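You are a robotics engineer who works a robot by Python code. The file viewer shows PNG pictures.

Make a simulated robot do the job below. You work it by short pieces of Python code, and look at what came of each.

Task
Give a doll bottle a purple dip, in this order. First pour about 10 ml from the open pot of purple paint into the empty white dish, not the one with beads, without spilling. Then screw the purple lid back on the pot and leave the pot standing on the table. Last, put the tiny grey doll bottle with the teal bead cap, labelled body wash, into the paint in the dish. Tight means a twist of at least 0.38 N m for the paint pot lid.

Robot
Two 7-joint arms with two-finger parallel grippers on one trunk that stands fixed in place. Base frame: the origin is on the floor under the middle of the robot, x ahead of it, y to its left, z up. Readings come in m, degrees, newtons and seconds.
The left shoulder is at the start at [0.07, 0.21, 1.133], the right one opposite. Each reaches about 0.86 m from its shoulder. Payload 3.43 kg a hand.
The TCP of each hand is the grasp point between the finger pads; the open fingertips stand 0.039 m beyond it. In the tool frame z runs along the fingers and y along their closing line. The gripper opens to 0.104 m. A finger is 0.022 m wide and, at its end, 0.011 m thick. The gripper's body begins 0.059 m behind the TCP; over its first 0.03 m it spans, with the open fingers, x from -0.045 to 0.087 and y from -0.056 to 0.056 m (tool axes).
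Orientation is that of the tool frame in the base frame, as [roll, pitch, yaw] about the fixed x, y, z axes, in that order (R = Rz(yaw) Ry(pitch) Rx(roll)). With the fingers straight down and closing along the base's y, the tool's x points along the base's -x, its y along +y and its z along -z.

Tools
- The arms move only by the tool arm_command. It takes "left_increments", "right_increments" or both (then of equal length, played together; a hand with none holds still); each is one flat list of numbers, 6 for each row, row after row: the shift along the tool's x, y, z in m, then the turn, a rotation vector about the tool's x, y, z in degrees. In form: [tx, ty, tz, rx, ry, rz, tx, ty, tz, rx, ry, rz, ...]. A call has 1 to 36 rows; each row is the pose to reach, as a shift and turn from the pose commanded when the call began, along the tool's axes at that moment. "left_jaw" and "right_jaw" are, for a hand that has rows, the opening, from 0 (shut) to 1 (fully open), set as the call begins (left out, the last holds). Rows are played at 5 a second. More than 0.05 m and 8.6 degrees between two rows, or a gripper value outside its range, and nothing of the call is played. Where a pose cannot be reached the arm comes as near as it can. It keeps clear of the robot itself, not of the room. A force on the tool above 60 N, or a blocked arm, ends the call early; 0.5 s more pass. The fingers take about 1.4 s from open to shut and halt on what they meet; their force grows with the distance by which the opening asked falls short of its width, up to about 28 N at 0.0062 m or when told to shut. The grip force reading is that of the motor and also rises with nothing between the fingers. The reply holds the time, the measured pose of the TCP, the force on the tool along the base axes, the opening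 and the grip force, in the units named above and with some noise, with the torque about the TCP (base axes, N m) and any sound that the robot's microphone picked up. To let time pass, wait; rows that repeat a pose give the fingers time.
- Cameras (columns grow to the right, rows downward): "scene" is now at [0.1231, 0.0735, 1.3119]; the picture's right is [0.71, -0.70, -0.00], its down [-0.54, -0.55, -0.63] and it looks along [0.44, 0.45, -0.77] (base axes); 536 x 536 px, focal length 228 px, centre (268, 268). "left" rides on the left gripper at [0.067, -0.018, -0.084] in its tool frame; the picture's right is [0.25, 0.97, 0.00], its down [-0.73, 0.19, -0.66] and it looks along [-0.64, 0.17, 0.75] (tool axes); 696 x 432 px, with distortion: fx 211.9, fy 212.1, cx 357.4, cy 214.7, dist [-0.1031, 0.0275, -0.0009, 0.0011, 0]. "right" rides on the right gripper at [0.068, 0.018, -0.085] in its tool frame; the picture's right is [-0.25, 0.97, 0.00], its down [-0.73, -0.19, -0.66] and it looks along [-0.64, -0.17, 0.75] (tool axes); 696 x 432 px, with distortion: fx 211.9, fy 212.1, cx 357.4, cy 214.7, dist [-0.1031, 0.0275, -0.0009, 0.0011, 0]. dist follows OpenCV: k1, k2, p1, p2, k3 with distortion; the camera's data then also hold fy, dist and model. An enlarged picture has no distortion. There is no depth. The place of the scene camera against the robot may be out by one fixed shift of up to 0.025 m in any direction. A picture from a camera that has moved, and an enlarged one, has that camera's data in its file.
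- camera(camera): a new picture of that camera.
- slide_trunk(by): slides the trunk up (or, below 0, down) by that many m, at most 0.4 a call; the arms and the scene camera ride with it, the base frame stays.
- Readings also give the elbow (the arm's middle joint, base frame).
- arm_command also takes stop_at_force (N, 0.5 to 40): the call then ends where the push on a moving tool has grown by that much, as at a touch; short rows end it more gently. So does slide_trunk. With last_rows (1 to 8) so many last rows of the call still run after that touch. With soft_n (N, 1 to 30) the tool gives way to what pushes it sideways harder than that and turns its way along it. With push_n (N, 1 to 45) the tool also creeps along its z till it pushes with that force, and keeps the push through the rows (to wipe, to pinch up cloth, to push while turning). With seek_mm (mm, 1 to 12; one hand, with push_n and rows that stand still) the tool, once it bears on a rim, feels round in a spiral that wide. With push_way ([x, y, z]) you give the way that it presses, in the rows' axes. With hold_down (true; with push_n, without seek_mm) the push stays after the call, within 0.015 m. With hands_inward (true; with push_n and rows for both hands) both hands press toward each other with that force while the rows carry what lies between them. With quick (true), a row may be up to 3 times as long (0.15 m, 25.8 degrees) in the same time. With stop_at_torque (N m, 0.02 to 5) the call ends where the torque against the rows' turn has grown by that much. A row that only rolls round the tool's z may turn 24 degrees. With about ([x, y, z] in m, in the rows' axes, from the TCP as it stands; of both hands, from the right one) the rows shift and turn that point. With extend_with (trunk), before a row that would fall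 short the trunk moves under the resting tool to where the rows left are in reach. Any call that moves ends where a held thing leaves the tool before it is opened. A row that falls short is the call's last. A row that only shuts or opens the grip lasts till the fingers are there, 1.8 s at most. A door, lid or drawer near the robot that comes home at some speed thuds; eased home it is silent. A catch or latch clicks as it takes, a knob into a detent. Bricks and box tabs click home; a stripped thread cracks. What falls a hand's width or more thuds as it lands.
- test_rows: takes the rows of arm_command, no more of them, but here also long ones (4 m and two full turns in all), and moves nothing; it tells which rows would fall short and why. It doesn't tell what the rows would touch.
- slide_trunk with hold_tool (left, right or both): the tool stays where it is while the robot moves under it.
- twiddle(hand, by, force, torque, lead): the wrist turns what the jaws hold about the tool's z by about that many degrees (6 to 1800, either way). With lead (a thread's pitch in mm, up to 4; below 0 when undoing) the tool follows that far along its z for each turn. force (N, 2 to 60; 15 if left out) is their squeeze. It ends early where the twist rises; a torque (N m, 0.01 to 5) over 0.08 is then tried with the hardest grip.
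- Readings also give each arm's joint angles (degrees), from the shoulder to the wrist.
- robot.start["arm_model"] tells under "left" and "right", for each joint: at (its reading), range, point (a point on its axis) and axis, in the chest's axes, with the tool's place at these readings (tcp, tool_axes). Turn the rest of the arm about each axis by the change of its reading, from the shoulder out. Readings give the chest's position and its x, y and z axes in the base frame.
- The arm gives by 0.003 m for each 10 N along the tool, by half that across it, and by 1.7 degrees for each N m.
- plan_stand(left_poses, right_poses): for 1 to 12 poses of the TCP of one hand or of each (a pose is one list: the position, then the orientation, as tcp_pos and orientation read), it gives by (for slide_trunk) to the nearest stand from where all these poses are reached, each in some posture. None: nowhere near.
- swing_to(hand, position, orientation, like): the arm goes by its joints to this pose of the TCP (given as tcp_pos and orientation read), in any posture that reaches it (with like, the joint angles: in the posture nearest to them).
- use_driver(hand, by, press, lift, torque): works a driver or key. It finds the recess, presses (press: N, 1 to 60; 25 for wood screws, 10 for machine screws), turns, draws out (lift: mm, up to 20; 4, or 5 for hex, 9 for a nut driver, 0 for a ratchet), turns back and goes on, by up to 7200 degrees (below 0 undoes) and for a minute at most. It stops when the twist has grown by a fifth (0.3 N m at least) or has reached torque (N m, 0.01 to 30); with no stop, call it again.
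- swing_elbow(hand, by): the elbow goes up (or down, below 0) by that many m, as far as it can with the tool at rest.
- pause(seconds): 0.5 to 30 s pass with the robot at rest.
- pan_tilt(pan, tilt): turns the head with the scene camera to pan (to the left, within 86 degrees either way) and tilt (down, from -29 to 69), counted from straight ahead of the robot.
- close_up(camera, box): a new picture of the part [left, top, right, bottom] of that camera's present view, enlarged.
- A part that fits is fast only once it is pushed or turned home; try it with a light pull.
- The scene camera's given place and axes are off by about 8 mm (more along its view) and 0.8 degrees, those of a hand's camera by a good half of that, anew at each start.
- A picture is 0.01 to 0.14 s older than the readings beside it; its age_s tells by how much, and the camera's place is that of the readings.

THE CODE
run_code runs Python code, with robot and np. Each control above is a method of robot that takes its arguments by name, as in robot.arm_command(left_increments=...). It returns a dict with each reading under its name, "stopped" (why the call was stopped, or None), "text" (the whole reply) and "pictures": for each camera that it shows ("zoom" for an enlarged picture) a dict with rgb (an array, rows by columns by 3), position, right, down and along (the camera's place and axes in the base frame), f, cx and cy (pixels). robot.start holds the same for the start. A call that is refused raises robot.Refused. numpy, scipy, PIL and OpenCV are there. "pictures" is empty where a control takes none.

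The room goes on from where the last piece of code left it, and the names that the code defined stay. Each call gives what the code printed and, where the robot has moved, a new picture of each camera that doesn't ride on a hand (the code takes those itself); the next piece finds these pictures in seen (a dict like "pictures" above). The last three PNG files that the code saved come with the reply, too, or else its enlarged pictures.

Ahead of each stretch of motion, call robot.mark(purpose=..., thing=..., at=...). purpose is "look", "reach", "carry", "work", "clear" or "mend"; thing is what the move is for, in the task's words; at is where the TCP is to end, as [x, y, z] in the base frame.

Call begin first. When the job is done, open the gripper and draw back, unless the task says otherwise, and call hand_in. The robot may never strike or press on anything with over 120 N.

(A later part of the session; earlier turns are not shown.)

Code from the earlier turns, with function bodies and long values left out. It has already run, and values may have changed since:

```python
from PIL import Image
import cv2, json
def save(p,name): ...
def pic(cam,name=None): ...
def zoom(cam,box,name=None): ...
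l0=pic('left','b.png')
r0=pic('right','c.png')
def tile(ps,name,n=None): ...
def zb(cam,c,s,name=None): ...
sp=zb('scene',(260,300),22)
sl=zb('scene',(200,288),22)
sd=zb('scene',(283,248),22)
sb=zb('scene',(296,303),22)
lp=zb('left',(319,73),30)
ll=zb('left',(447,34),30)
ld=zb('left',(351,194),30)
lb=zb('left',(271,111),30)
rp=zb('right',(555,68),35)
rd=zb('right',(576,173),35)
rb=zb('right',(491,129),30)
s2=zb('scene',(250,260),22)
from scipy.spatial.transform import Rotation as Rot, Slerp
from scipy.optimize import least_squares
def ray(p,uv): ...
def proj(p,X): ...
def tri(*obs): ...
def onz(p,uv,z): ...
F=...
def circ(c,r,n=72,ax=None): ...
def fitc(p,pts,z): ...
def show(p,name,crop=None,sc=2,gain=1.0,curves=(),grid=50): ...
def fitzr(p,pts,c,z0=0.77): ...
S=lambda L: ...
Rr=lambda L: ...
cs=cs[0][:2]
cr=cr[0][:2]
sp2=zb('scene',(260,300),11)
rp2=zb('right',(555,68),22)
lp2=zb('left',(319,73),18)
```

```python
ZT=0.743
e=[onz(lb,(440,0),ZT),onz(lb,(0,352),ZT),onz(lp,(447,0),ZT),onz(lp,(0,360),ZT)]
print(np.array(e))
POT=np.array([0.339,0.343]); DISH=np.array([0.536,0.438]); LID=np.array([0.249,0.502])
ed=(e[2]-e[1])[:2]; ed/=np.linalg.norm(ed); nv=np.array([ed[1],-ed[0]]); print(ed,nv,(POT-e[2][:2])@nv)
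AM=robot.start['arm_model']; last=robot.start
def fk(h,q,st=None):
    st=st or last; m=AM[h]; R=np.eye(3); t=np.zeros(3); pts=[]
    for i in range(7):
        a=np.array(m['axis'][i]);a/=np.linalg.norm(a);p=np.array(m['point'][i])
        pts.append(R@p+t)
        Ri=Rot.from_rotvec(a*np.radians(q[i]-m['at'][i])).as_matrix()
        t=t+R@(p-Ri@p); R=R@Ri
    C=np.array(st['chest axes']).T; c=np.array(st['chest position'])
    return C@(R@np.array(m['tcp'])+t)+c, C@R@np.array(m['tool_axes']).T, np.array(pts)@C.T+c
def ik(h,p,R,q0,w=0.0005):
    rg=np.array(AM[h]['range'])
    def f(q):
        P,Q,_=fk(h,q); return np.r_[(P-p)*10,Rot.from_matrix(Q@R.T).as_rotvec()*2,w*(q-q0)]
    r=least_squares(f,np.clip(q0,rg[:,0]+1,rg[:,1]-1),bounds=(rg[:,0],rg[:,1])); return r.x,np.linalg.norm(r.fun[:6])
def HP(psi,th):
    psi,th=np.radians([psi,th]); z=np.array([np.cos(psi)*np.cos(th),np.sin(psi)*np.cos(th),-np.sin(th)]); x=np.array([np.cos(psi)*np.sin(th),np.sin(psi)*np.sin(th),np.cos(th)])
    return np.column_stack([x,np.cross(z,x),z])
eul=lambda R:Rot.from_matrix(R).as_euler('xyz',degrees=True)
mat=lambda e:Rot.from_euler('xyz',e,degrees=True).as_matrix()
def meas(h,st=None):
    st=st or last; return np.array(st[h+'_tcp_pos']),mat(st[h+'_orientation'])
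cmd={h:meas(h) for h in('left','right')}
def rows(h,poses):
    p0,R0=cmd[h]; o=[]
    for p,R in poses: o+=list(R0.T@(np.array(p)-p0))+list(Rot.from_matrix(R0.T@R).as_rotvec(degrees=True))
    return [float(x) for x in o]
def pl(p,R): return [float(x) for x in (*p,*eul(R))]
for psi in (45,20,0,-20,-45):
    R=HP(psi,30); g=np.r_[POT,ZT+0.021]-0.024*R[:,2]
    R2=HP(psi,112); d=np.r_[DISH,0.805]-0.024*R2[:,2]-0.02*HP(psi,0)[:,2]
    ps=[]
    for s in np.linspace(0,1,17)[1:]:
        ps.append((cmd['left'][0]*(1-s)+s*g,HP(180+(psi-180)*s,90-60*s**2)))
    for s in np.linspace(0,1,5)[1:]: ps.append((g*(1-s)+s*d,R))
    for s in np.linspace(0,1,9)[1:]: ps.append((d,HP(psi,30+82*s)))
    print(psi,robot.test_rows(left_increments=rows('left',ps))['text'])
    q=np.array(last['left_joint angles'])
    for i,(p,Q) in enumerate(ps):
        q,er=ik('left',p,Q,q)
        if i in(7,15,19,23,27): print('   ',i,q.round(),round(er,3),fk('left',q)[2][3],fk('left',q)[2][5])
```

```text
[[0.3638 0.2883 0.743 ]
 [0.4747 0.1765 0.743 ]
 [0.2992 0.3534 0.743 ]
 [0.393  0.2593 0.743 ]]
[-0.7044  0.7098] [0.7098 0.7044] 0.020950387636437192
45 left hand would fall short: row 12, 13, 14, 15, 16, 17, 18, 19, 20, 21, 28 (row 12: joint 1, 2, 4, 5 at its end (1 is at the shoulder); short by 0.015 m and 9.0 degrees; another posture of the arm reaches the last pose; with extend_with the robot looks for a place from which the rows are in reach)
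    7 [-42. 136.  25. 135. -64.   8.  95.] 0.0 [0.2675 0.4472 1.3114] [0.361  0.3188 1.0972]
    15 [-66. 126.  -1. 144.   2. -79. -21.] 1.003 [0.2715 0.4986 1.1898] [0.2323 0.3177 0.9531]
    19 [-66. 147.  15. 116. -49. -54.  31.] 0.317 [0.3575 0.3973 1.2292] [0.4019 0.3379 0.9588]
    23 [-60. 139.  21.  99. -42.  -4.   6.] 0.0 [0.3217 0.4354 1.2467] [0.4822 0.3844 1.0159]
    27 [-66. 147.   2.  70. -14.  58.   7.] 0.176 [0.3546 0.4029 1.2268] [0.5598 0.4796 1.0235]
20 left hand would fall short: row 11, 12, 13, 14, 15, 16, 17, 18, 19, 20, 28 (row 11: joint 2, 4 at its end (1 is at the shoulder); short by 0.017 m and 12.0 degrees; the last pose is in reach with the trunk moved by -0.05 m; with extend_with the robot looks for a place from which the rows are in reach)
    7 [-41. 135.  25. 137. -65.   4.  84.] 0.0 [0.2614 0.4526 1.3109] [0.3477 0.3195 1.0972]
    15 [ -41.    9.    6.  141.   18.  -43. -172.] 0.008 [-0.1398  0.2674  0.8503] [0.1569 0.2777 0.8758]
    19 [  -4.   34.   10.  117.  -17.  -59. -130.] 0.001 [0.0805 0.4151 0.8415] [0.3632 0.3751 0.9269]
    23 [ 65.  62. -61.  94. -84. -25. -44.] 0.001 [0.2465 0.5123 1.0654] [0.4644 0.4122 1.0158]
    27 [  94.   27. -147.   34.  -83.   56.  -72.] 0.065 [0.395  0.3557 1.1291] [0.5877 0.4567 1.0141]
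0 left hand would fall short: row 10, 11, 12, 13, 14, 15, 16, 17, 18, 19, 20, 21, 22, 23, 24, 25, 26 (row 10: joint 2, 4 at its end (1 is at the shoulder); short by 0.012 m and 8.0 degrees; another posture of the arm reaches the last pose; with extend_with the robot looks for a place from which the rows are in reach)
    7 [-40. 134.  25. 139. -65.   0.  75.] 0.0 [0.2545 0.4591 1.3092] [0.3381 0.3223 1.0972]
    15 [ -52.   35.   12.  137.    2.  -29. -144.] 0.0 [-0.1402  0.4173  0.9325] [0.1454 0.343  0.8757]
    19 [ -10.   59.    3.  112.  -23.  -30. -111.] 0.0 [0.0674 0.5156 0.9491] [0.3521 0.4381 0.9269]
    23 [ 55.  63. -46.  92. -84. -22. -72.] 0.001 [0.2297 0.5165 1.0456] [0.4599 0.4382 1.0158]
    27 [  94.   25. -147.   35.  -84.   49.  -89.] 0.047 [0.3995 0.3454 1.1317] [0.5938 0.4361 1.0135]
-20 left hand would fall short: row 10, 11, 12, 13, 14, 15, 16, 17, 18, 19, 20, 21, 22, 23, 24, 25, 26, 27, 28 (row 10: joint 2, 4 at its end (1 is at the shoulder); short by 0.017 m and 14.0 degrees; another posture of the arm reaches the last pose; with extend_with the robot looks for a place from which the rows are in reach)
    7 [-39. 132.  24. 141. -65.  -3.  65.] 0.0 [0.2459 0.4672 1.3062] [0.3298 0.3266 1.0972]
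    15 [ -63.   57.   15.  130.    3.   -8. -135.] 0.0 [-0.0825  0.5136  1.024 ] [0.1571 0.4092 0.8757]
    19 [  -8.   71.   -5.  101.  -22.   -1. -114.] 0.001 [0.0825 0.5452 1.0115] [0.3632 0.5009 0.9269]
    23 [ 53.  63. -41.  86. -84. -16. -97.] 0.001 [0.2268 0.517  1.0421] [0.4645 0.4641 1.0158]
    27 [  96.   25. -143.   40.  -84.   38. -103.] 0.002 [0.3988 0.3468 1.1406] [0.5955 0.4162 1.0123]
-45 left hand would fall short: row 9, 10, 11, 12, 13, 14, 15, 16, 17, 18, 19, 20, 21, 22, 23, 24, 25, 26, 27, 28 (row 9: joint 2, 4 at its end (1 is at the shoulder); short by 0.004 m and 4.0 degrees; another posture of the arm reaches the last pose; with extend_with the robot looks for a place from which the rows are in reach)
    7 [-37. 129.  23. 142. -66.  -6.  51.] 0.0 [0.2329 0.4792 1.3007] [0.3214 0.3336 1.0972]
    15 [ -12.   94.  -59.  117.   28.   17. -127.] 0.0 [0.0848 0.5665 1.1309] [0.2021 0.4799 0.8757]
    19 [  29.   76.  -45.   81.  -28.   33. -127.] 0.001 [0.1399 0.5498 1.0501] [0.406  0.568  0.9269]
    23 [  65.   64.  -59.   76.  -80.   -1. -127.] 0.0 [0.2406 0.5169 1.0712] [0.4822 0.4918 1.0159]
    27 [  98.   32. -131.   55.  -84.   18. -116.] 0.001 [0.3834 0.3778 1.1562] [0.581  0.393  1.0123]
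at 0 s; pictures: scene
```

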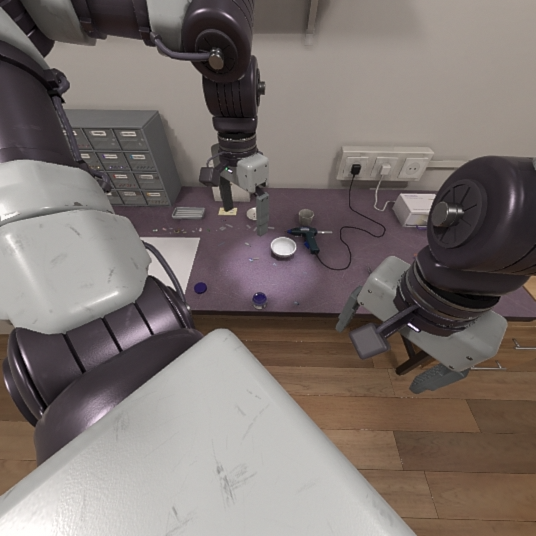

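```python
import time
def rod(a,t):
    K=np.array([[0,-a[2],a[1]],[a[2],0,-a[0]],[-a[1],a[0],0]]); return np.eye(3)+np.sin(t)*K+(1-np.cos(t))*K@K
MM={h:dict(ax=[np.array(a)/np.linalg.norm(a) for a in AM[h]['axis']],pt=[np.array(a) for a in AM[h]['point']],at=np.array(AM[h]['at']),rg=np.array(AM[h]['range']),tcp=np.array(AM[h]['tcp']),ta=np.array(AM[h]['tool_axes']).T) for h in AM}
def fkj(h,q,dz=0):
    m=MM[h];R=np.array(last['chest axes']).T;t=np.array(last['chest position'])+[0,0,dz];P=[];A=[]
    for i in range(7):
        P.append(R@m['pt'][i]+t);A.append(R@m['ax'][i])
        Ri=rod(m['ax'][i],np.radians(q[i]-m['at'][i]));t=t+R@(m['pt'][i]-Ri@m['pt'][i]);R=R@Ri
    p=R@m['tcp']+t;P=np.array(P);A=np.array(A)
    return p,R@m['ta'],P,np.vstack([np.cross(A,p-P).T,A.T*0.25])
def ik2(h,p,R,q,dz=0,it=60,k=0.3):
    q=np.array(q,float);rg=MM[h]['rg']
    for n in range(it):
        P,Q,_,J=fkj(h,q,dz);e=np.r_[p-P,0.25*Rot.from_matrix(R@Q.T).as_rotvec()]
        Ji=J.T@np.linalg.inv(J@J.T+1e-5*np.eye(6));dq=np.degrees(Ji@e)
        g=np.exp(-(q-rg[:,0])/15)-np.exp(-(rg[:,1]-q)/15)
        if n<it-3: dq+=(np.eye(7)-Ji@J)@np.clip(g*100*k,-15,15)
        dq*=min(1,20/max(np.abs(dq).max(),1e-9));q=np.clip(q+dq,rg[:,0],rg[:,1])
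    P,Q,pts,J=fkj(h,q,dz);e=np.r_[p-P,0.25*Rot.from_matrix(R@Q.T).as_rotvec()]
    return q,np.linalg.norm(e),min((q-rg[:,0]).min(),(rg[:,1]-q).min()),pts
qa=np.array([0,60,0,100,0,0,-60.])
t0=time.time()
for dz in (0,0.1,0.2):
  for psi in (90,70,45,20,0,-20,-45):
    R=HP(psi,30); g=np.r_[POT,ZT+0.021]-0.024*R[:,2]
    s=f'{dz} {psi}'
    q,er,mg,pts=ik2('left',g,R,qa,dz); s+=f' | {q.round()} {er:.3f} {mg:.0f} ez{pts[3][2]:.2f}'
    for th in (30,70,112):
        R2=HP(psi,th); d=np.r_[DISH,0.805]-0.024*R2[:,2]-0.02*HP(psi,0)[:,2]
        q,er,mg,pts=ik2('left',d,R2,q,dz); s+=f' | {q.round() if th!=70 else ""} {er:.3f} {mg:.0f}'
    print(s.replace('  ',' ').replace('. ',' '))
print(time.time()-t0)
```

```text
0 90 | [ 14  27 -42 128 -21 -115 -45.] 0.242 0 ez0.82 | [ 43  35 -54  88  -1 -115 -68.] 0.058 0 | 0.044 0 | [ 46  13  40  73  -4 -115 -122.] 0.087 0
0 70 | [ 70 -23 147 144 -60  -4 -172.] 0.359 0 ez0.99 | [ 27  -7  -0  97  84 -30 -172.] 0.196 0 | 0.024 0 | [ 49  14  40  67 -13 -115 -133.] 0.103 0
0 45 | [ -25 -23  7 140  41 -36 -172.] 0.168 0 ez0.82 | [ 16  19 -23 114  84 -62 -172.] 0.158 0 | 0.004 0 | [ 53  14  42  60 -28 -115 -143.] 0.123 0
0 20 | [ -40  -0  16 141  2 -43 -170.] 0.000 2 ez0.84 | [ -9  56 -12 121  5 -58 -118.] 0.000 23 | 0.000 20 | [ 98  26 -147  41 -70  65 -61.] 0.091 0
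0 0 | [ -44  15  30 137 -30 -29 -142.] 0.000 7 ez0.87 | [ -19  56  10 115 -22 -30 -114.] 0.000 29 | 0.000 23 | [ 97  23 -147  40 -76  58 -82.] 0.078 0
0 -20 | [ -43  27  38 129 -47  -9 -138.] 0.000 15 ez0.89 | [ -20  68  7 103 -23  0 -117.] 0.000 41 | 0.000 25 | [ 97  25 -147  44 -79  42 -99.] 0.007 0
0 -45 | [ -44  48  33 116 -49  14 -144.] 0.000 22 ez0.95 | [ 28  79 -50  80 -21  37 -126.] 0.000 46 | 0.000 25 | [ 98  32 -131  55 -84  17 -116.] 0.002 0
0.1 90 | [  3 -23  4  96  84  -7 -172.] 0.077 0 ez0.91 | [ 48  30 -85  67  48 -115 -93.] 0.000 0 | 0.000 7 | [ 41  12  45  62  -9 -115 -120.] 0.000 0
0.1 70 | [ -11 -10 -15 108  84 -19 -172.] 0.083 0 ez0.89 | [ 52  26 -113  62  84 -113 -152.] 0.156 0 | 0.000 12 | [ 44  15  45  53 -23 -115 -127.] 0.009 0
0.1 45 | [ -25  7 -22 118  70 -27 -172.] 0.052 0 ez0.90 | [ 21  41 -65  96  82 -69 -153.] 0.000 2 | 0.000 16 | [ 49  19  42  40 -42 -115 -131.] 0.013 0
0.1 20 | [ -32  37 -34 121  57 -29 -160.] 0.000 12 ez0.97 | [  3  58 -45 106  30 -47 -120.] 0.000 38 | 0.000 29 | [ 84  24 -147  31 -53  67 -50.] 0.101 0
0.1 0 | [ -28  60 -48 117  50 -20 -141.] 0.000 27 ez1.05 | [  3  69 -48 101  18 -21 -111.] 0.000 43 | 0.000 33 | [ 84  21 -147  31 -59  63 -71.] 0.110 0
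0.1 -20 | [ -19  72 -59 111  41  -3 -132.] 0.000 33 ez1.10 | [ 11  73 -54  89  9  7 -113.] 0.000 55 | 0.000 35 | [ 83  20 -147  31 -68  49 -95.] 0.051 0
0.1 -45 | [ -8  78 -61 100  21  22 -133.] 0.000 39 ez1.13 | [ 37  69 -77  65  -2  43 -123.] 0.000 49 | 0.000 36 | [ 84  27 -131  41 -76  18 -118.] 0.000 8
0.2 90 | [  6 -16  0  65  84 -13 -160.] 0.016 0 ez1.00 | [ 52  -6  75  14  58  43 -172.] 0.021 0 | 0.000 14 | [ 73 34 147 27 52 49 97.] 0.216 0
0.2 70 | [ -9  -6 -17  80  80 -20 -164.] 0.000 4 ez0.98 | [ 34 30 -82 64 43 -88 -90.] 0.000 27 | 0.000 29 | [ 46  22  35  23 -15 -91 -133.] 0.000 21
0.2 45 | [ -20  11 -29  92  66 -23 -158.] 0.000 14 ez0.99 | [ 19  37 -68  78  57 -60 -120.] 0.000 27 | 0.000 37 | [ 51  22  24  15  -1 -90 -164.] 0.007 8
0.2 20 | [ -23  34 -43  96  54 -20 -144.] 0.000 28 ez1.04 | [  5  48 -52  85  34 -33 -119.] 0.000 50 | 0.000 35 | [ 59  19 -147  2  0  88  -5.] 0.156 0
0.2 0 | [ -20  48 -53  94  46  -9 -134.] 0.000 38 ez1.09 | [  7  56 -55  80  22 -10 -114.] 0.000 58 | 0.000 43 | [ 68  19 -147  13 -16  77 -36.] 0.193 0
0.2 -20 | [ -14  57 -60  88  36  7 -130.] 0.000 42 ez1.12 | [ 15  59 -63  67  15  17 -115.] 0.000 57 | 0.000 46 | [ 71  16 -147  19 -35  67 -68.] 0.190 0
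0.2 -45 | [  2  63 -74  77  25  30 -132.] 0.000 40 ez1.14 | [ 33  50 -80  32  7  57 -121.] 0.000 30 | 0.000 45 | [ 69  15 -147  20 -52  47 -104.] 0.095 0
1.0398368835449219
at 0 s; pictures: none, as the robot has not moved
```

```python
def cand(psi1,th0,psi2,de,tilt=85):
    R=HP(psi1,th0); g=np.r_[POT,ZT+0.019]-0.027*R[:,2]
    ps=[]
    for s in np.linspace(0,1,9)[1:]:
        ps.append((cmd['left'][0]*(1-s)+s*(g+[0,0,0.07]),HP(180+(psi1-180)*s,90+(th0-90)*s)))
    ps.append((g,R)); ps.append((g+[0,0,0.05],R))
    c=np.r_[DISH,0.805]-de*0.02*HP(psi2,0)[:,2]
    for s in np.linspace(0,1,5)[1:]: 
        Q=HP(psi1+(psi2-psi1)*s,th0); ps.append(((g+[0,0,0.05])*(1-s)+s*(c-0.027*Q[:,2]),Q))
    for s in np.linspace(0,1,9)[1:]:
        Q=HP(psi2,th0+de*tilt*s); ps.append((c-0.027*Q[:,2],Q))
    return ps
t0=time.time()
for psi1,th0,psi2,de in [(135,110,135,-1),(135,125,135,-1),(135,50,135,1),(135,40,120,1),(180,120,150,-1),(180,50,180,1),(200,60,200,1),(160,55,160,1),(45,100,45,-1),(0,100,0,-1),(-45,100,-45,-1),(90,110,90,-1),(90,50,90,1)]:
    try: print(psi1,th0,psi2,de,robot.test_rows(left_increments=rows('left',cand(psi1,th0,psi2,de)))['text'][:230])
    except robot.Refused as ex: print(ex)
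print(time.time()-t0)
```

```text
135 110 135 -1 left hand would fall short: row 20, 21, 22 (row 20: joint 3, 5 at its end (1 is at the shoulder); short by 0.007 m and 13.0 degrees; another posture of the arm reaches the last pose; with extend_with the robot looks for a place fr
135 125 135 -1 left hand would fall short: row 21, 22 (row 21: joint 3, 5 at its end (1 is at the shoulder); short by 0.005 m and 8.0 degrees; another posture of the arm reaches the last pose; with extend_with the robot looks for a place from wh
135 50 135 1 left hand would fall short: row 8, 9, 10, 11, 12, 13, 14, 15, 16, 17 (row 8: joint 1, 2, 5 at its end (1 is at the shoulder); short by 0.023 m and 7.0 degrees; another posture of the arm reaches the last pose; with extend_with the
135 40 120 1 left hand would fall short: row 7, 8, 9, 10, 11, 12, 13, 14, 15, 16, 17, 18 (row 7: joint 2, 5 at its end (1 is at the shoulder); short by 0.025 m and 9.0 degrees; another posture of the arm reaches the last pose; with extend_with
180 120 150 -1 left hand would fall short: row 5, 6, 7, 8, 9, 10, 11, 19, 20, 21, 22 (row 5: joint 4 at its end (1 is at the shoulder); short by 0.021 m and 3.0 degrees; another posture of the arm reaches the last pose; with extend_with the robo
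180 50 180 1 left hand would fall short: row 9, 10, 11, 12, 13, 14, 15, 16, 17 (row 9: joint 1, 2 at its end (1 is at the shoulder); short by 0.064 m and 0.0 degrees; another posture of the arm reaches the last pose; with extend_with the robot
200 60 200 1 left hand would fall short: row 12, 13, 14, 15, 16 (row 12: joint 1, 2 at its end (1 is at the shoulder); short by 0.022 m and 0.0 degrees; another posture of the arm reaches the last pose; with extend_with the robot looks for a p
160 55 160 1 left hand would fall short: row 9, 10, 11, 12, 13, 14, 15, 16, 17 (row 9: joint 1, 2 at its end (1 is at the shoulder); short by 0.06 m and 0.0 degrees; another posture of the arm reaches the last pose; with extend_with the robot 
45 100 45 -1 left hand would fall short: row 14, 20, 21, 22 (row 14: joint 1, 2 at its end (1 is at the shoulder); short by 0.012 m and 0.0 degrees; another posture of the arm reaches the last pose; with extend_with the robot looks for a place
0 100 0 -1 left hand would fall short: row 14, 15, 16, 17, 18, 19, 20, 21, 22 (row 14: joint 1, 2 at its end (1 is at the shoulder); short by 0.037 m and 0.0 degrees; another posture of the arm reaches the last pose; with extend_with the rob
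-45 100 -45 -1 left hand would fall short: row 7, 8, 9, 10, 11, 12, 13, 14, 15, 16, 17, 18, 19, 20, 21, 22 (row 7: joint 2, 7 at its end (1 is at the shoulder); short by 0.011 m and 145.0 degrees; another posture of the arm reaches the last pose
90 110 90 -1 left hand would fall short: row 19, 20, 21, 22 (row 19: joint 1, 2 at its end (1 is at the shoulder); short by 0.007 m and 13.0 degrees; another posture of the arm reaches the last pose; with extend_with the robot looks for a plac
90 50 90 1 left hand would fall short: row 7, 8, 9, 10, 11, 12, 13, 14, 15, 16, 21, 22 (row 7: joint 2, 5 at its end (1 is at the shoulder); short by 0.017 m and 8.0 degrees; another posture of the arm reaches the last pose; with extend_with
12.159363985061646
at 0 s; pictures: scene
```

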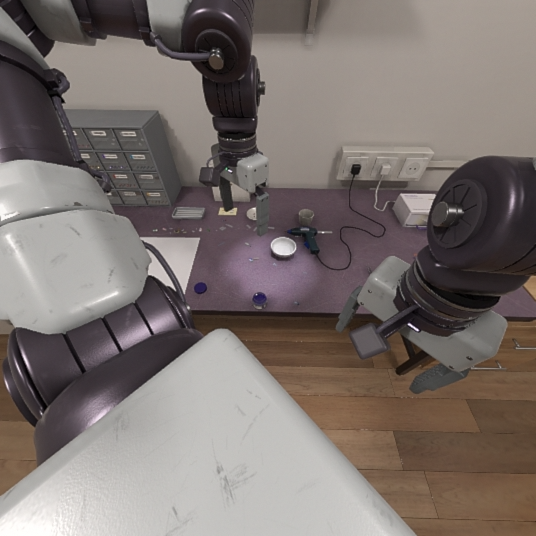

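```python
seeds=[np.array(s,float) for s in ([-12,124,22,123,-76,31,100],[120,45,-120,110,-70,20,0],[120,45,-120,110,-70,20,-120],[120,45,-120,110,-70,20,120],[40,70,-70,100,-40,20,-100],[40,70,-70,100,-40,20,100],[0,50,-40,100,0,-30,0],[20,20,20,80,0,-80,-100],[20,20,20,80,0,-80,60])]
def track(h,ps,q,dz,it0=40):
    out=[]
    for i,(p,Q) in enumerate(ps):
        q,er,mg,pts=ik2(h,p,Q,q,dz,it=it0 if i==0 else 9)
        if er>0.002: return None
        out.append((q,mg,pts))
    return out
t0=time.time(); res=[]
for dz in (-0.1,0,0.1):
  for psi in range(-180,180,30):
    for th0,de in ((100,-1),(120,-1),(50,1),(80,1)):
        ps=cand(psi,th0,psi,de)[8:]
        best=None
        for sd_ in seeds:
            o=track('left',ps,sd_,dz,25)
            if o:
                mg=min(x[1] for x in o)
                if best is None or mg>best[0]: best=(mg,dz,psi,th0,de,o[0][0].round(),o[5][0].round(),o[-1][0].round())
        if best: res.append(best)
res.sort(key=lambda x:-x[0])
for r in res[:40]: print(round(r[0]),*r[1:5],*[x.astype(int).tolist() for x in r[5:]])
print(time.time()-t0)
```

```text
15 0.1 -30 100 -1 [81, 54, -120, 111, -66, -13, -64] [86, 31, -128, 43, -68, 23, -103] [28, 63, -80, 66, 34, 30, -104]
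14 0.1 150 80 1 [81, 54, -120, 111, -66, -13, 116] [86, 31, -128, 43, -69, 23, 77] [27, 63, -79, 66, 33, 30, 75]
13 0.1 120 80 1 [81, 52, -122, 115, -67, -20, 92] [88, 36, -123, 59, -67, 10, 56] [43, 44, -80, 15, 0, 87, 52]
12 0.1 -60 100 -1 [81, 52, -122, 115, -67, -20, -88] [88, 36, -124, 59, -67, 10, -124] [43, 44, -80, 14, 1, 88, -127]
9 0 0 100 -1 [101, 60, -125, 121, -71, 1, -32] [98, 32, -137, 45, -75, 37, -78] [42, 76, -97, 105, 43, -23, -108]
9 0.1 -180 80 1 [73, 59, -107, 109, -69, -10, 139] [84, 27, -138, 32, -65, 40, 103] [27, 63, -88, 85, 48, -15, 73]
9 0.1 0 100 -1 [78, 58, -115, 109, -65, -9, -40] [84, 27, -138, 32, -65, 40, -77] [28, 63, -89, 85, 48, -15, -107]
9 0 -180 80 1 [101, 60, -124, 121, -71, 1, 148] [98, 32, -136, 45, -75, 36, 101] [42, 76, -96, 105, 43, -23, 72]
9 0 -30 100 -1 [102, 56, -127, 124, -72, -3, -55] [101, 34, -133, 56, -74, 26, -100] [44, 77, -93, 86, 29, 21, -103]
9 0 150 80 1 [102, 56, -127, 124, -72, -3, 125] [101, 34, -132, 56, -74, 26, 80] [44, 78, -92, 86, 29, 21, 77]
8 0 120 80 1 [103, 54, -129, 128, -72, -9, 101] [103, 38, -130, 70, -73, 15, 60] [48, 67, -78, 56, -6, 68, 55]
8 0 -60 100 -1 [103, 54, -129, 128, -72, -9, -79] [103, 38, -130, 70, -72, 16, -120] [49, 67, -83, 56, 3, 68, -118]
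7 0.1 30 100 -1 [73, 62, -107, 108, -64, -8, -17] [84, 29, -140, 31, -60, 46, -48] [38, 51, -105, 87, 73, -56, -116]
4 0.1 -150 80 1 [59, 63, -86, 107, -74, -11, 161] [84, 29, -139, 30, -61, 46, 131] [36, 51, -101, 87, 72, -54, 62]
4 0.1 -60 120 -1 [84, 30, -133, 105, -75, -9, -73] [80, 15, -134, 31, -80, 15, -131] [59, 61, -99, 53, -13, 54, -131]
2 -0.1 90 80 1 [123, 55, -130, 141, -79, 1, 79] [119, 43, -131, 83, -78, 15, 35] [75, 50, -110, 21, 0, 113, 59]
1 -0.1 -60 100 -1 [123, 55, -130, 136, -79, 7, -76] [115, 37, -132, 71, -81, 22, -124] [66, 77, -90, 71, -5, 63, -115]
1 -0.1 120 80 1 [123, 55, -130, 136, -79, 7, 104] [115, 37, -132, 70, -82, 22, 56] [64, 77, -87, 71, -8, 63, 63]
1 0 -90 120 -1 [103, 23, -146, 133, -73, -16, -76] [103, 32, -132, 84, -79, -5, -130] [82, 50, -134, 35, -7, 90, -135]
0 -0.1 0 100 -1 [121, 61, -127, 128, -79, 15, -28] [110, 29, -143, 44, -84, 44, -85] [64, 87, -103, 118, 28, -29, -103]
0 -0.1 -180 80 1 [121, 61, -126, 128, -79, 15, 152] [110, 29, -143, 44, -84, 44, 95] [64, 87, -103, 118, 28, -29, 77]
16.53684949874878
at 0 s; pictures: none, as the robot has not moved
```

```python
f1=zb('left',(265,180),45); f2=zb('left',(450,220),45); f3=zb('scene',(432,380),32); f4=zb('scene',(348,312),30); f5=zb('scene',(245,208),32)
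tile([f1,f2],'a.png'); tile([f3,f4,f5],'b.png')
R=HP(-30,100); g=np.r_[POT,ZT+0.019]-0.027*R[:,2]
pre=g-0.09*R[:,2]
q1,er,mg,pts=ik2('left',pre,R,[102,56,-127,124,-72,-3,-55]); print(pre,q1,er,mg)
q0=np.array(last['left_joint angles'])
for s in np.linspace(0,1,9):
    p,Q,pts,_=fkj('left',q0+(q1-q0)*s); print(p,Q[:,2],pts[3])
print(robot.test_rows(left_increments=rows('left',[(pre,HP(180,90))])))
```

```text
[0.3566 0.3328 0.8772] [ 119.8176   53.9956 -129.6988  128.2213  -75.9125   10.7285  -51.9711] 3.2134926753844943e-15 8.087506710748784
[0.3549 0.403  1.0347] [ 0.0019  0.0005 -1.    ] [0.1396 0.4996 1.3293]
[0.3223 0.438  1.0031] [ 0.0331 -0.1023 -0.9942] [0.0876 0.5316 1.2864]
[0.3037 0.436  0.9563] [ 0.0445 -0.233  -0.9715] [0.0638 0.5536 1.2289]
[0.3023 0.4046 0.9106] [ 0.025  -0.3551 -0.9345] [0.0712 0.5647 1.1716]
[0.3113 0.358  0.8771] [-0.0304 -0.4308 -0.902 ] [0.1055 0.565  1.1289]
[0.3222 0.3139 0.8582] [-0.1066 -0.4298 -0.8966] [0.1567 0.5553 1.1115]
[0.3318 0.2887 0.8511] [-0.1705 -0.337  -0.926 ] [0.2111 0.5374 1.1244]
[0.3425 0.2939 0.8552] [-0.1884 -0.1568 -0.9695] [0.2549 0.513  1.166 ]
[0.3566 0.3328 0.8772] [-0.1504  0.0868 -0.9848] [0.2766 0.484  1.2294]
{'stopped': None, 'text': 'every row is in reach', 'every row is in reach': '', 'pictures': {}}
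at 0 s; pictures: scene, a.png, b.png
```

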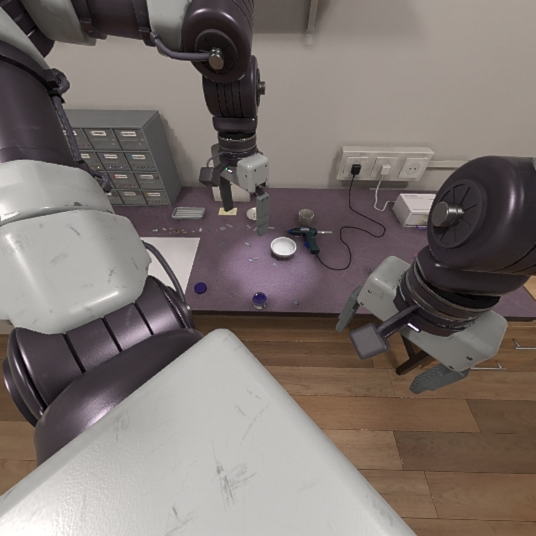

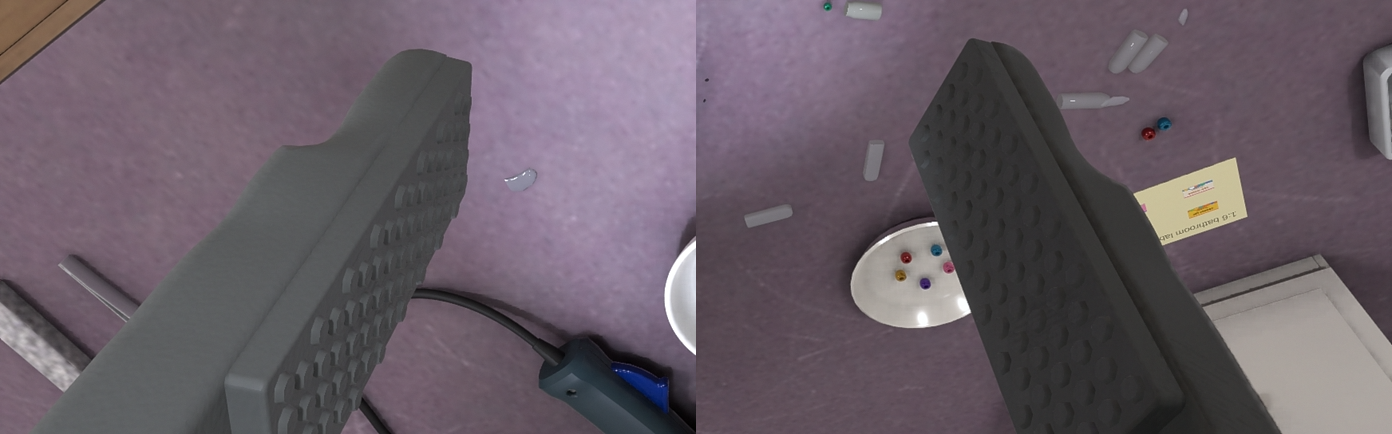

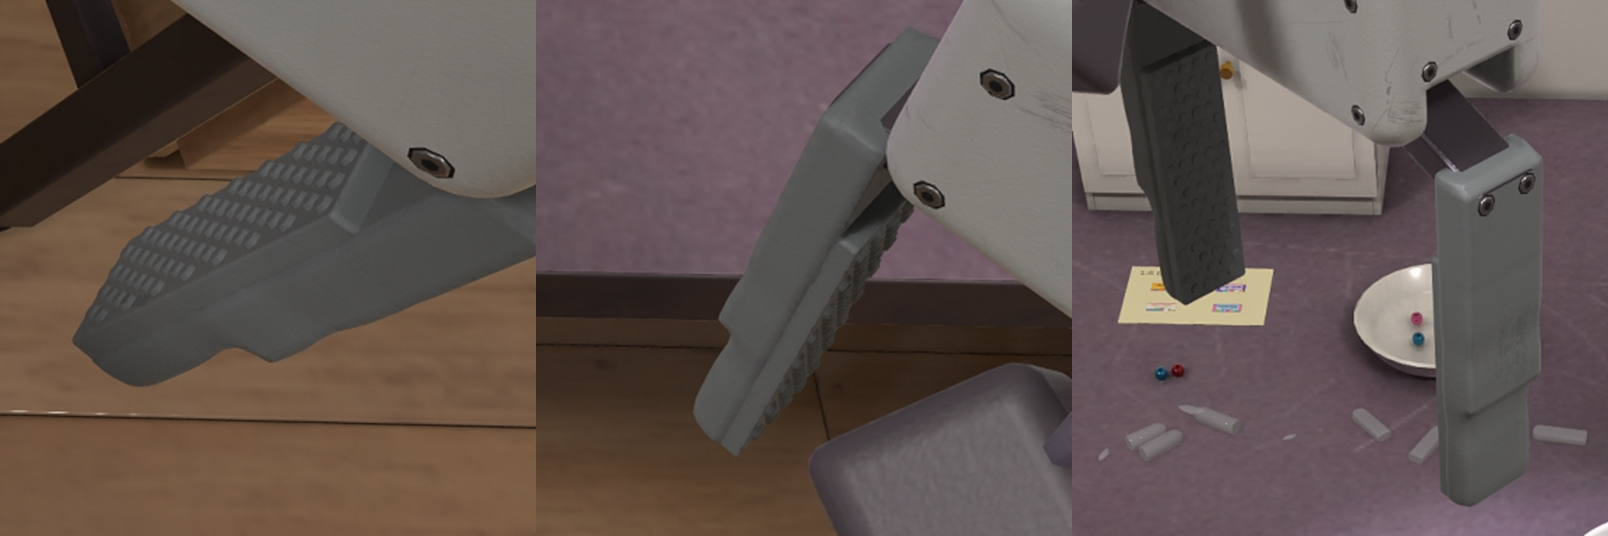

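```python
lt=zb('left',(392,155),30); rt=zb('right',(622,112),35); lpc=zb('left',(503,150),30)
st0=last
def upd(r,show_=True):
    global last
    last={**last,**r}
    if show_:
        print('t',r.get('clock'),'stopped',r['stopped'])
        for h in ('left','right'):
            print(h,*[r.get(h+'_'+k) for k in('tcp_pos','orientation','contact_force','ft_torque','gripper_width','grip_force','joint angles')])
        ex={k:v for k,v in r.items() if k not in robot.start}
        print('chest',r.get('chest position'),ex)
    return r
L=lambda p:[float(x) for x in p]
pre=g-0.10*R[:,2]
q1=ik2('left',pre,R,q1)[0]
robot.mark(purpose='reach',thing='open pot of purple paint',at=L(g))
upd(robot.swing_to(hand='left',position=L(pre),orientation=L(eul(R)),like=L(q1)))
cmd['left']=(pre,R); st1=last
l1=pic('left','a.png')
def zat(cam,X,s,p=None,name=None):
    p=p or pic(cam); c=proj(p,X); H,W=p['rgb'].shape[:2]
    c=[int(np.clip(c[0],s,W-s)),int(np.clip(c[1],s,H-s))]
    return zb(cam,c,s,name)
lp1=zat('left',np.r_[POT,0.77],42,l1,'b.png')
```

```text
t 5.5 stopped None
left [0.3579, 0.333, 0.8867] [179.8, 10.1, -30.0] [-0.2, 0.3, 1.1] [0.03, -0.02, 0.0] 0.1038 0.0 [119.7, 55.1, -125.9, 129.2, -79.0, 12.4, -51.3]
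right [0.3046, 0.0508, 1.03] [-179.9, -0.1, -179.9] [1.2, -0.3, 0.3] [-0.01, 0.02, -0.01] 0.1041 0.1 [128.9, 0.1, -90.1, 123.5, -66.0, 31.5, -139.9]
chest [0.0033, 0.0028, 1.1323] {}
at 5 s; pictures: scene, a.png, b.png
```

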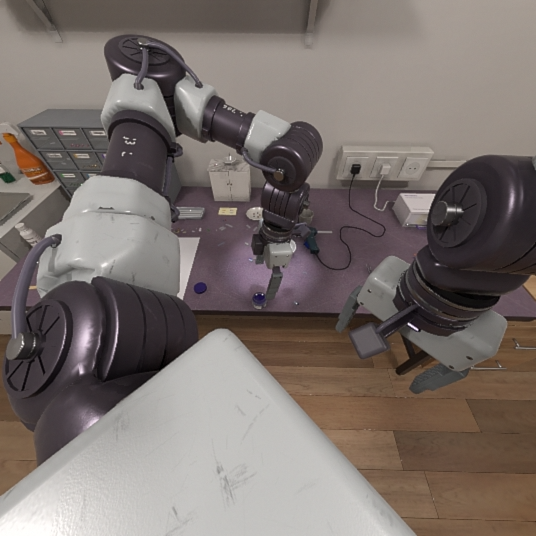

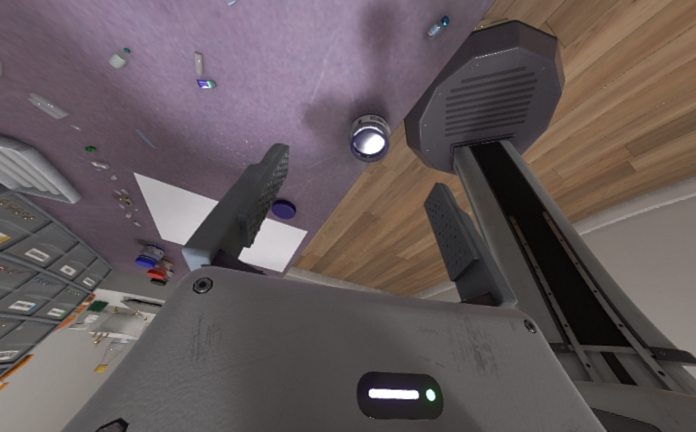

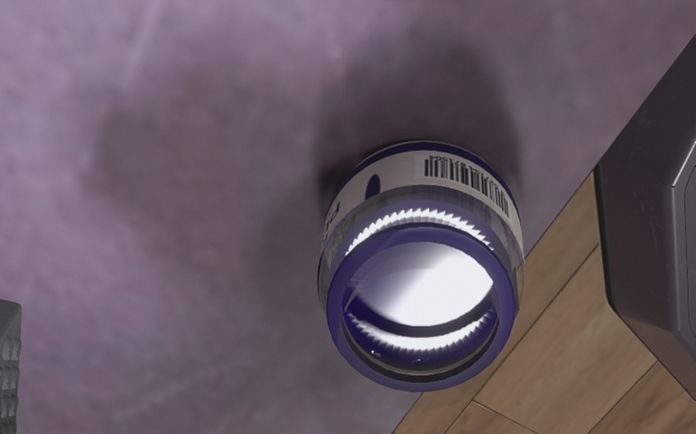

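```python
lb1=zb('left',(438,28),24); lt1=zb('left',(204,74),30); lg1=zb('left',(121,58),25); ll1=zb('left',(284,209),25); lpc1=zb('left',(136,175),25)
tile([lb1,lt1],'a.png'); tile([lg1,ll1],'b.png')
Image.fromarray(np.vstack([np.hstack([lt['rgb'],rt['rgb']]),np.hstack([lpc['rgb'],lpc1['rgb']])])).save('c.png')
```

```text
at 5 s; pictures: a.png, b.png, c.png
```

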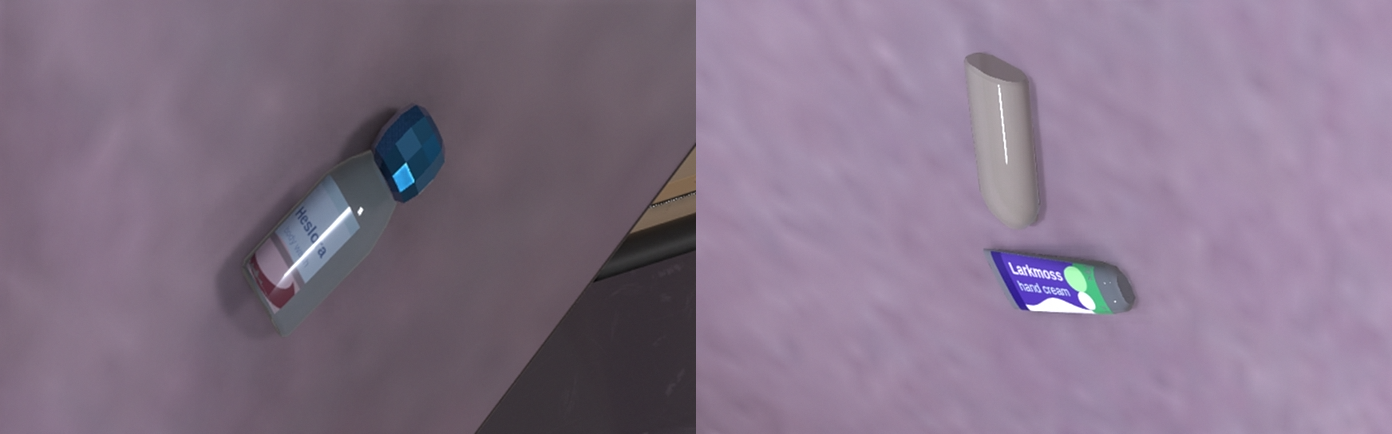

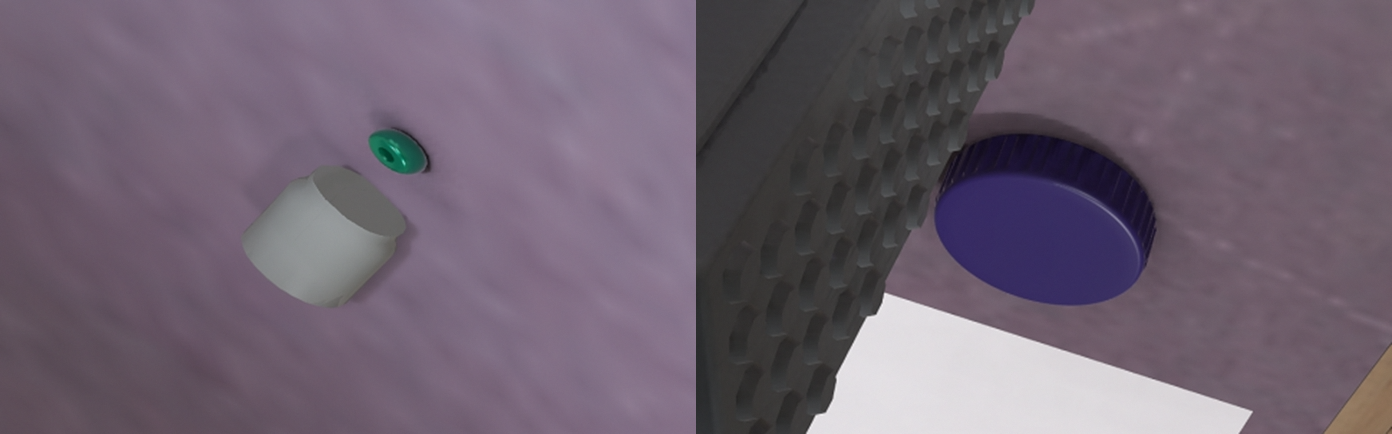

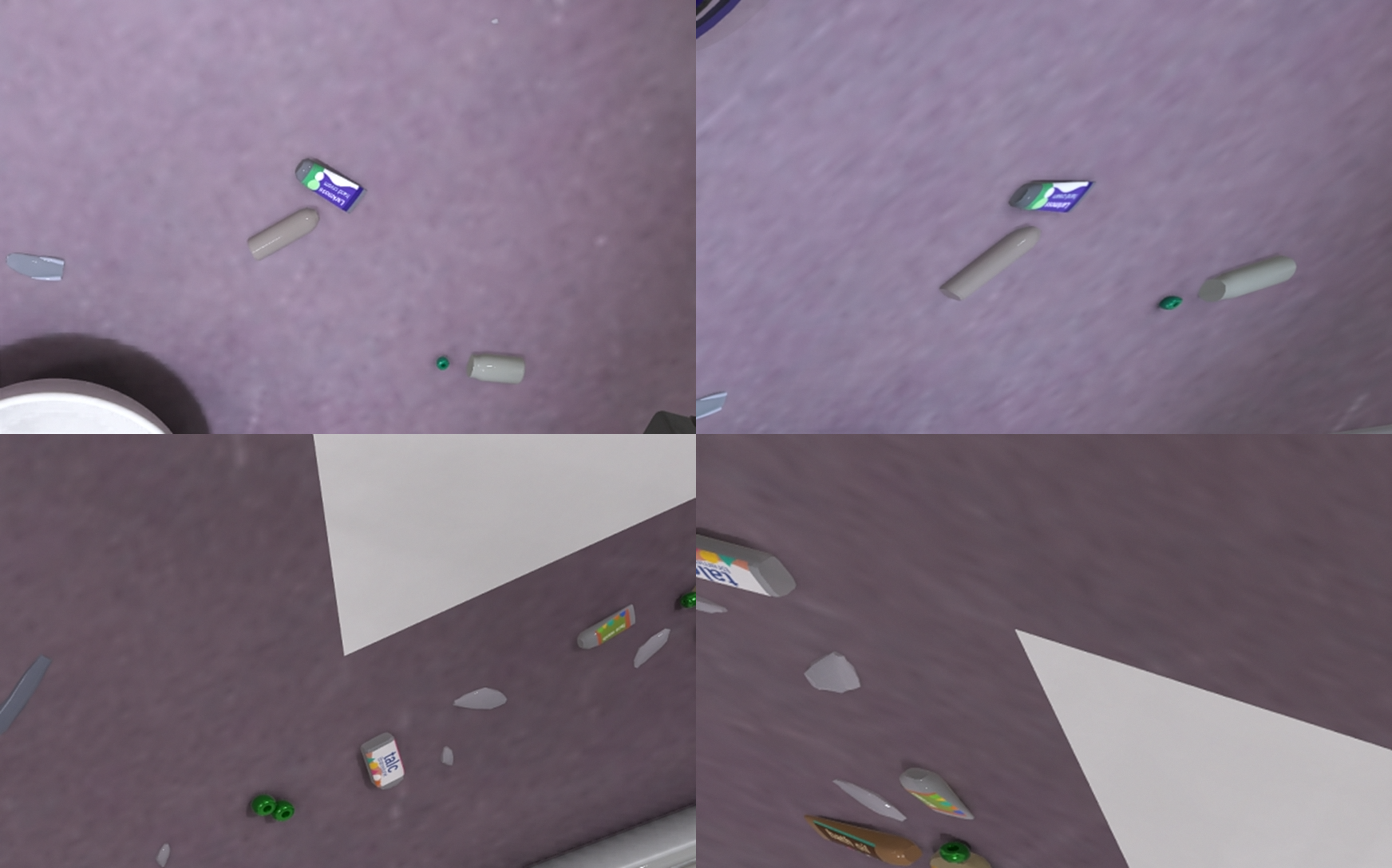

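```python
def corr(p,x):
    B=np.column_stack([p['right'],p['down'],p['along']]); B2=B@Rot.from_rotvec(x[3:6]).as_matrix()
    return {**p,'position':p['position']+B@x[:3],'right':B2[:,0],'down':B2[:,1],'along':B2[:,2]}
PT={'bead':[('left',lb,(340,229)),('right',rb,(1015-696,238)),('scene',sb,(834-536,277)),('left',lb1,(410,153))],
 'speck':[('left',ld,(559,195)),('right',rd,(1204-696,120)),('scene',sd,(90.5,231))],
 'nozzle':[('left',ld,(482,420)),('right',rd,(1119-696,346)),('scene',sd,(283,68))],
 'green':[('left',lt,(442,363)),('right',rt,(1171-696,302)),('scene',s2,(971-696,100)),('left',lg1,(397,152))],
 'tubec':[('left',lt,(347,212)),('right',rt,(1070-696,212)),('scene',s2,(976-696,243)),('left',lt1,(985-696,249))],
 'paper':[('left',lpc,(345,655-434)),('left',lpc1,(1016-696,630-434))]}
ONT={'speck':0.0003,'paper':0.0003,'green':0.0015}
CI={'ring':[('scene',sp,S([(120,410),(452,130),(784,410),(440,692),(200,238),(710,242)])),('right',rp2,[(x/2,y/2) for x,y in [(1158,290),(1020,149),(526,640),(670,791)]]),('left',lp2,[(x/2,y/2) for x,y in [(406,420),(660,119),(990,500),(735,823)]]),('left',lp1,[(327,305),(517,300),(422,225),(420,391)])],
 'lid':[('left',ll,[(262,253),(385,94),(445,178),(325,333)]),('scene',sl,[(730-536,272),(886-536,247),(820-536,197),(795-536,321)]),('left',ll1,[(935-696,215),(1143-696,258),(1075-696,305),(1005-696,171)])],
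 'dish':[('left',ld,[(198,232),(502,235),(350,111),(352,356),(242,146),(458,321)]),('right',rd,[(1223-696,165),(1150-696,113),(887-696,300),(950-696,349)]),('scene',sd,[(121,243),(428,253),(272,138),(275,358)])]}
C0={'ring':[.339,.343,.775,.0185],'lid':[.249,.502,.755,.018],'dish':[.536,.438,.775,.042]}
def intool(p,h):
    sg=1 if h=='left' else -1; p0=l0 if h=='left' else r0; t,Q=meas(h,st0)
    return {**p,'position':Q.T@(p0['position']-t),'right':Q.T@p0['right'],'down':Q.T@p0['down'],'along':Q.T@p0['along']}
FX=[('left',intool(f1,'left'),(470,63),[0.011,-0.052,0.039]),('left',intool(f2,'left'),(972-696,39),[0.011,0.052,0.039]),('left',intool(f2,'left'),(910-696,137),[-0.011,0.052,0.039])]
def bundle():
    names=list(PT);cn=list(CI);cams=['left','right','scene']
    x0=np.r_[np.zeros(18),ZT,np.concatenate([tri(*[(p,uv) for _,p,uv in PT[n]])[0] for n in names]),np.concatenate([C0[n] for n in cn])]
    def f(x):
        E={c:x[6*i:6*i+6] for i,c in enumerate(cams)};r=[]
        for c in cams: r+=list(E[c][:3]/(0.015 if c=='scene' else 0.003))+list(E[c][3:]/np.radians(0.6 if c=='scene' else 0.35))
        def pr(c,p,uv,X,s0=0.0003):
            o,d=ray(corr(p,E[c]),uv); return list(np.cross(X-o,d)/(s0+0.001*np.linalg.norm(X-o)))
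        for i,n in enumerate(names):
            X=x[19+3*i:22+3*i]
            for c,p,uv in PT[n]: r+=pr(c,p,uv,X)
            if n in ONT: r.append((X[2]-x[18]-ONT[n])/0.0004)
        k=19+3*len(names)
        for i,n in enumerate(cn):
            X=x[k+4*i:k+4*i+4]
            for c,p,pts in CI[n]:
                pc=corr(p,E[c]); r+=[(np.linalg.norm(onz(pc,uv,X[2])[:2]-X[:2])-X[3])/0.001 for uv in pts]
        for c,p,uv,X in FX: r+=pr(c,p,uv,np.array(X),0.0008)
        return np.array(r)
    s=least_squares(f,x0,x_scale=0.001);x=s.x;sg=np.sqrt(np.diag(np.linalg.inv(s.jac.T@s.jac)))
    E={c:x[6*i:6*i+6] for i,c in enumerate(cams)}
    for c in cams: print(c,E[c][:3],np.degrees(E[c][3:]))
    print('table',x[18],sg[18],'cost',s.cost,np.abs(s.fun).max())
    W={n:x[19+3*i:22+3*i] for i,n in enumerate(names)};k=19+3*len(names)
    W.update({n:x[k+4*i:k+4*i+4] for i,n in enumerate(cn)});W['table']=x[18]
    for n in W: print(n,W[n])
    print(sg[k:])
    return E,W
E,W=bundle()
for c,p,uv,X in FX:
    o,d=ray(corr(p,E[c]),uv); print(o+d*(X[0]-o[0])/d[0])
```

```text
left [-0.0024 -0.0001 -0.0103] [ 0.5197 -0.537  -0.3195]
right [ 0.0028 -0.001   0.0011] [ 0.1064 -0.2706 -0.0003]
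scene [-0.01    0.0002 -0.0055] [ 0.4846 -0.0555 -0.4957]
table 0.752747402003954 0.00205447582950832 cost 15.271446878393238 3.438154411670778
bead [0.4098 0.2574 0.7558]
speck [0.5154 0.4878 0.753 ]
nozzle [0.5948 0.4879 0.7667]
green [0.4654 0.5252 0.7543]
tubec [0.4304 0.4833 0.7536]
paper [0.364  0.6838 0.753 ]
ring [0.3327 0.3347 0.7836 0.0185]
lid [0.2411 0.4933 0.7614 0.0184]
dish [0.5276 0.429  0.7812 0.0418]
table 0.752747402003954
[0.0006 0.0005 0.0016 0.0003 0.0011 0.0011 0.0019 0.0003 0.0013 0.001  0.0021 0.0004]
[ 0.011  -0.0533  0.039 ]
[0.011  0.0512 0.038 ]
[-0.011   0.0526  0.0416]
at 5 s; pictures: none, as the robot has not moved
```

```python
import inspect
FX_=FX; FX=[]; bundle(); FX=FX_
g1=zb('right',(265,195),45); g2=zb('right',(455,165),45)
tile([g1,g2],'a.png')
s3=zb('scene',(266,285),28,'b.png')
```

```text
left [-0.0032 -0.0041 -0.0083] [ 0.3583 -0.3455 -0.2833]
right [ 0.0015 -0.0023  0.0021] [ 0.1604 -0.3686 -0.1249]
scene [-0.0102  0.003  -0.0049] [ 0.4606 -0.0613 -0.5046]
table 0.7470902182963394 0.0034323056168135235 cost 10.834325821389946 2.7817256027796513
bead [0.4101 0.2573 0.75  ]
speck [0.516  0.489  0.7474]
nozzle [0.5962 0.4893 0.7608]
green [0.4655 0.5265 0.7486]
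tubec [0.4304 0.4843 0.7482]
paper [0.3633 0.6861 0.7474]
ring [0.3323 0.3348 0.7784 0.0187]
lid [0.2401 0.4939 0.7565 0.0184]
dish [0.5282 0.4297 0.7759 0.0421]
table 0.7470902182963394
[0.0007 0.0005 0.0031 0.0003 0.0012 0.0012 0.0031 0.0003 0.0014 0.0011 0.0034 0.0004]
at 5 s; pictures: a.png, b.png
```

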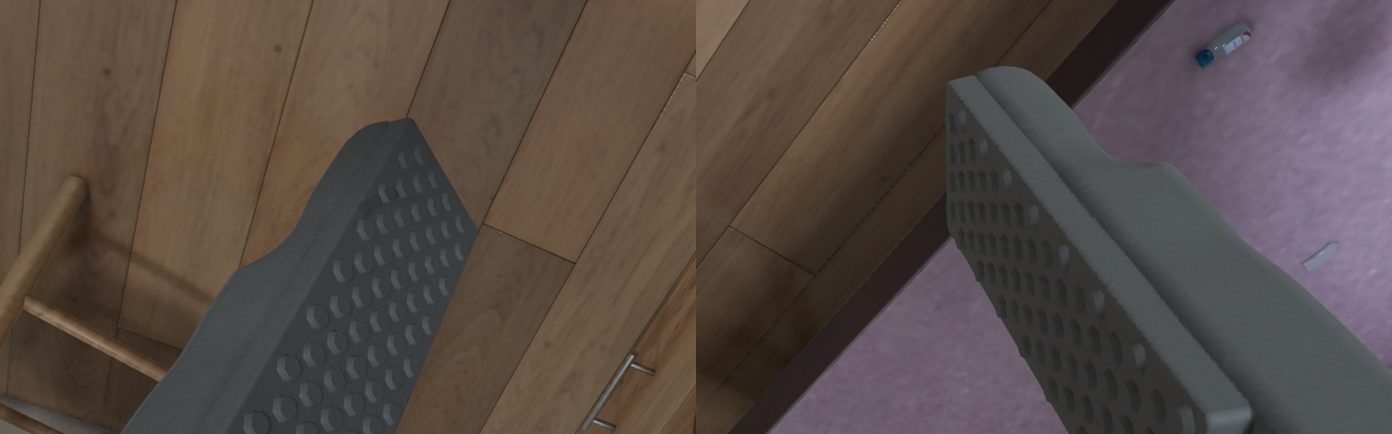

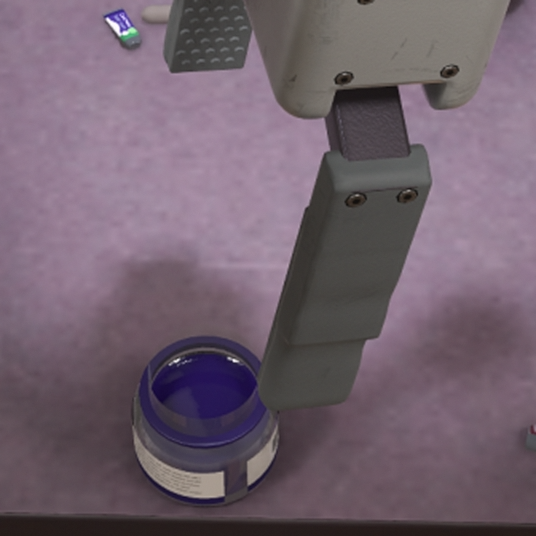

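```python
def tw(h,st,X): t,Q=meas(h,st); return t+Q@np.array(X)
FX=FX_+[('right',intool(g1,'right'),(411,120),[0.011,-0.052,0.039]),('right',intool(g1,'right'),(477,229),[-0.011,-0.052,0.039]),('right',intool(g2,'right'),(947-696,81),[0.011,0.052,0.039]),('right',intool(g2,'right'),(947-696,228),[-0.011,0.052,0.039]),
 ('scene',s3,(170,72),tw('left',st1,[-0.011,-0.052,0.039])),('scene',s3,(244,68),tw('left',st1,[0.011,-0.052,0.039])),
 ('scene',f5,(1186-1072,305),tw('left',st0,[0.011,0.052,0.039])),('scene',f5,(1246-1072,280),tw('left',st0,[-0.011,0.052,0.039])),
 ('scene',f3,(73,342),tw('right',st0,[0.011,-0.052,0.039])),('scene',f4,(738-536,456),tw('right',st0,[0.011,0.052,0.039]))]
E,W=bundle()
for c,p,uv,X in FX:
    o,d=ray(corr(p,E[c]),uv); v=np.array(X)-o; print(c,v-d*(v@d))
```

```text
left [-0.0028  0.     -0.0109] [ 0.5045 -0.395  -0.4002]
right [0.0022 0.0012 0.0009] [ 0.1879 -0.1914 -0.198 ]
scene [-0.0094 -0.0005 -0.008 ] [ 0.4381 -0.1237 -0.6257]
table 0.7525949935081863 0.00160813079889186 cost 19.132353657867352 3.6454499462325827
bead [0.4103 0.2574 0.7557]
speck [0.5154 0.4886 0.7529]
nozzle [0.595  0.4889 0.7665]
green [0.4652 0.526  0.7541]
tubec [0.4303 0.4839 0.7534]
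paper [0.3631 0.6847 0.7529]
ring [0.3327 0.3346 0.7836 0.0186]
lid [0.2403 0.4935 0.7613 0.0184]
dish [0.5278 0.4296 0.7812 0.0419]
table 0.7525949935081863
[0.0005 0.0004 0.0011 0.0002 0.0007 0.0009 0.0014 0.0003 0.0011 0.0009 0.0017 0.0003]
left [-0.      0.0015  0.0003]
left [0.0004 0.0001 0.0001]
left [-0.0011  0.0002 -0.0008]
right [0.0006 0.0001 0.0003]
right [-0.0009  0.0001 -0.0005]
right [ 0.0002 -0.0002  0.0001]
right [-0.0005 -0.0001 -0.0003]
scene [-0.0009  0.0004 -0.0002]
scene [-0.0006  0.0004 -0.0001]
scene [-0.0007  0.0001 -0.0004]
scene [0.0008 0.0006 0.0013]
scene [ 0.0001  0.0004 -0.    ]
scene [-0.0001 -0.0009 -0.0001]
at 5 s; pictures: none, as the robot has not moved
```

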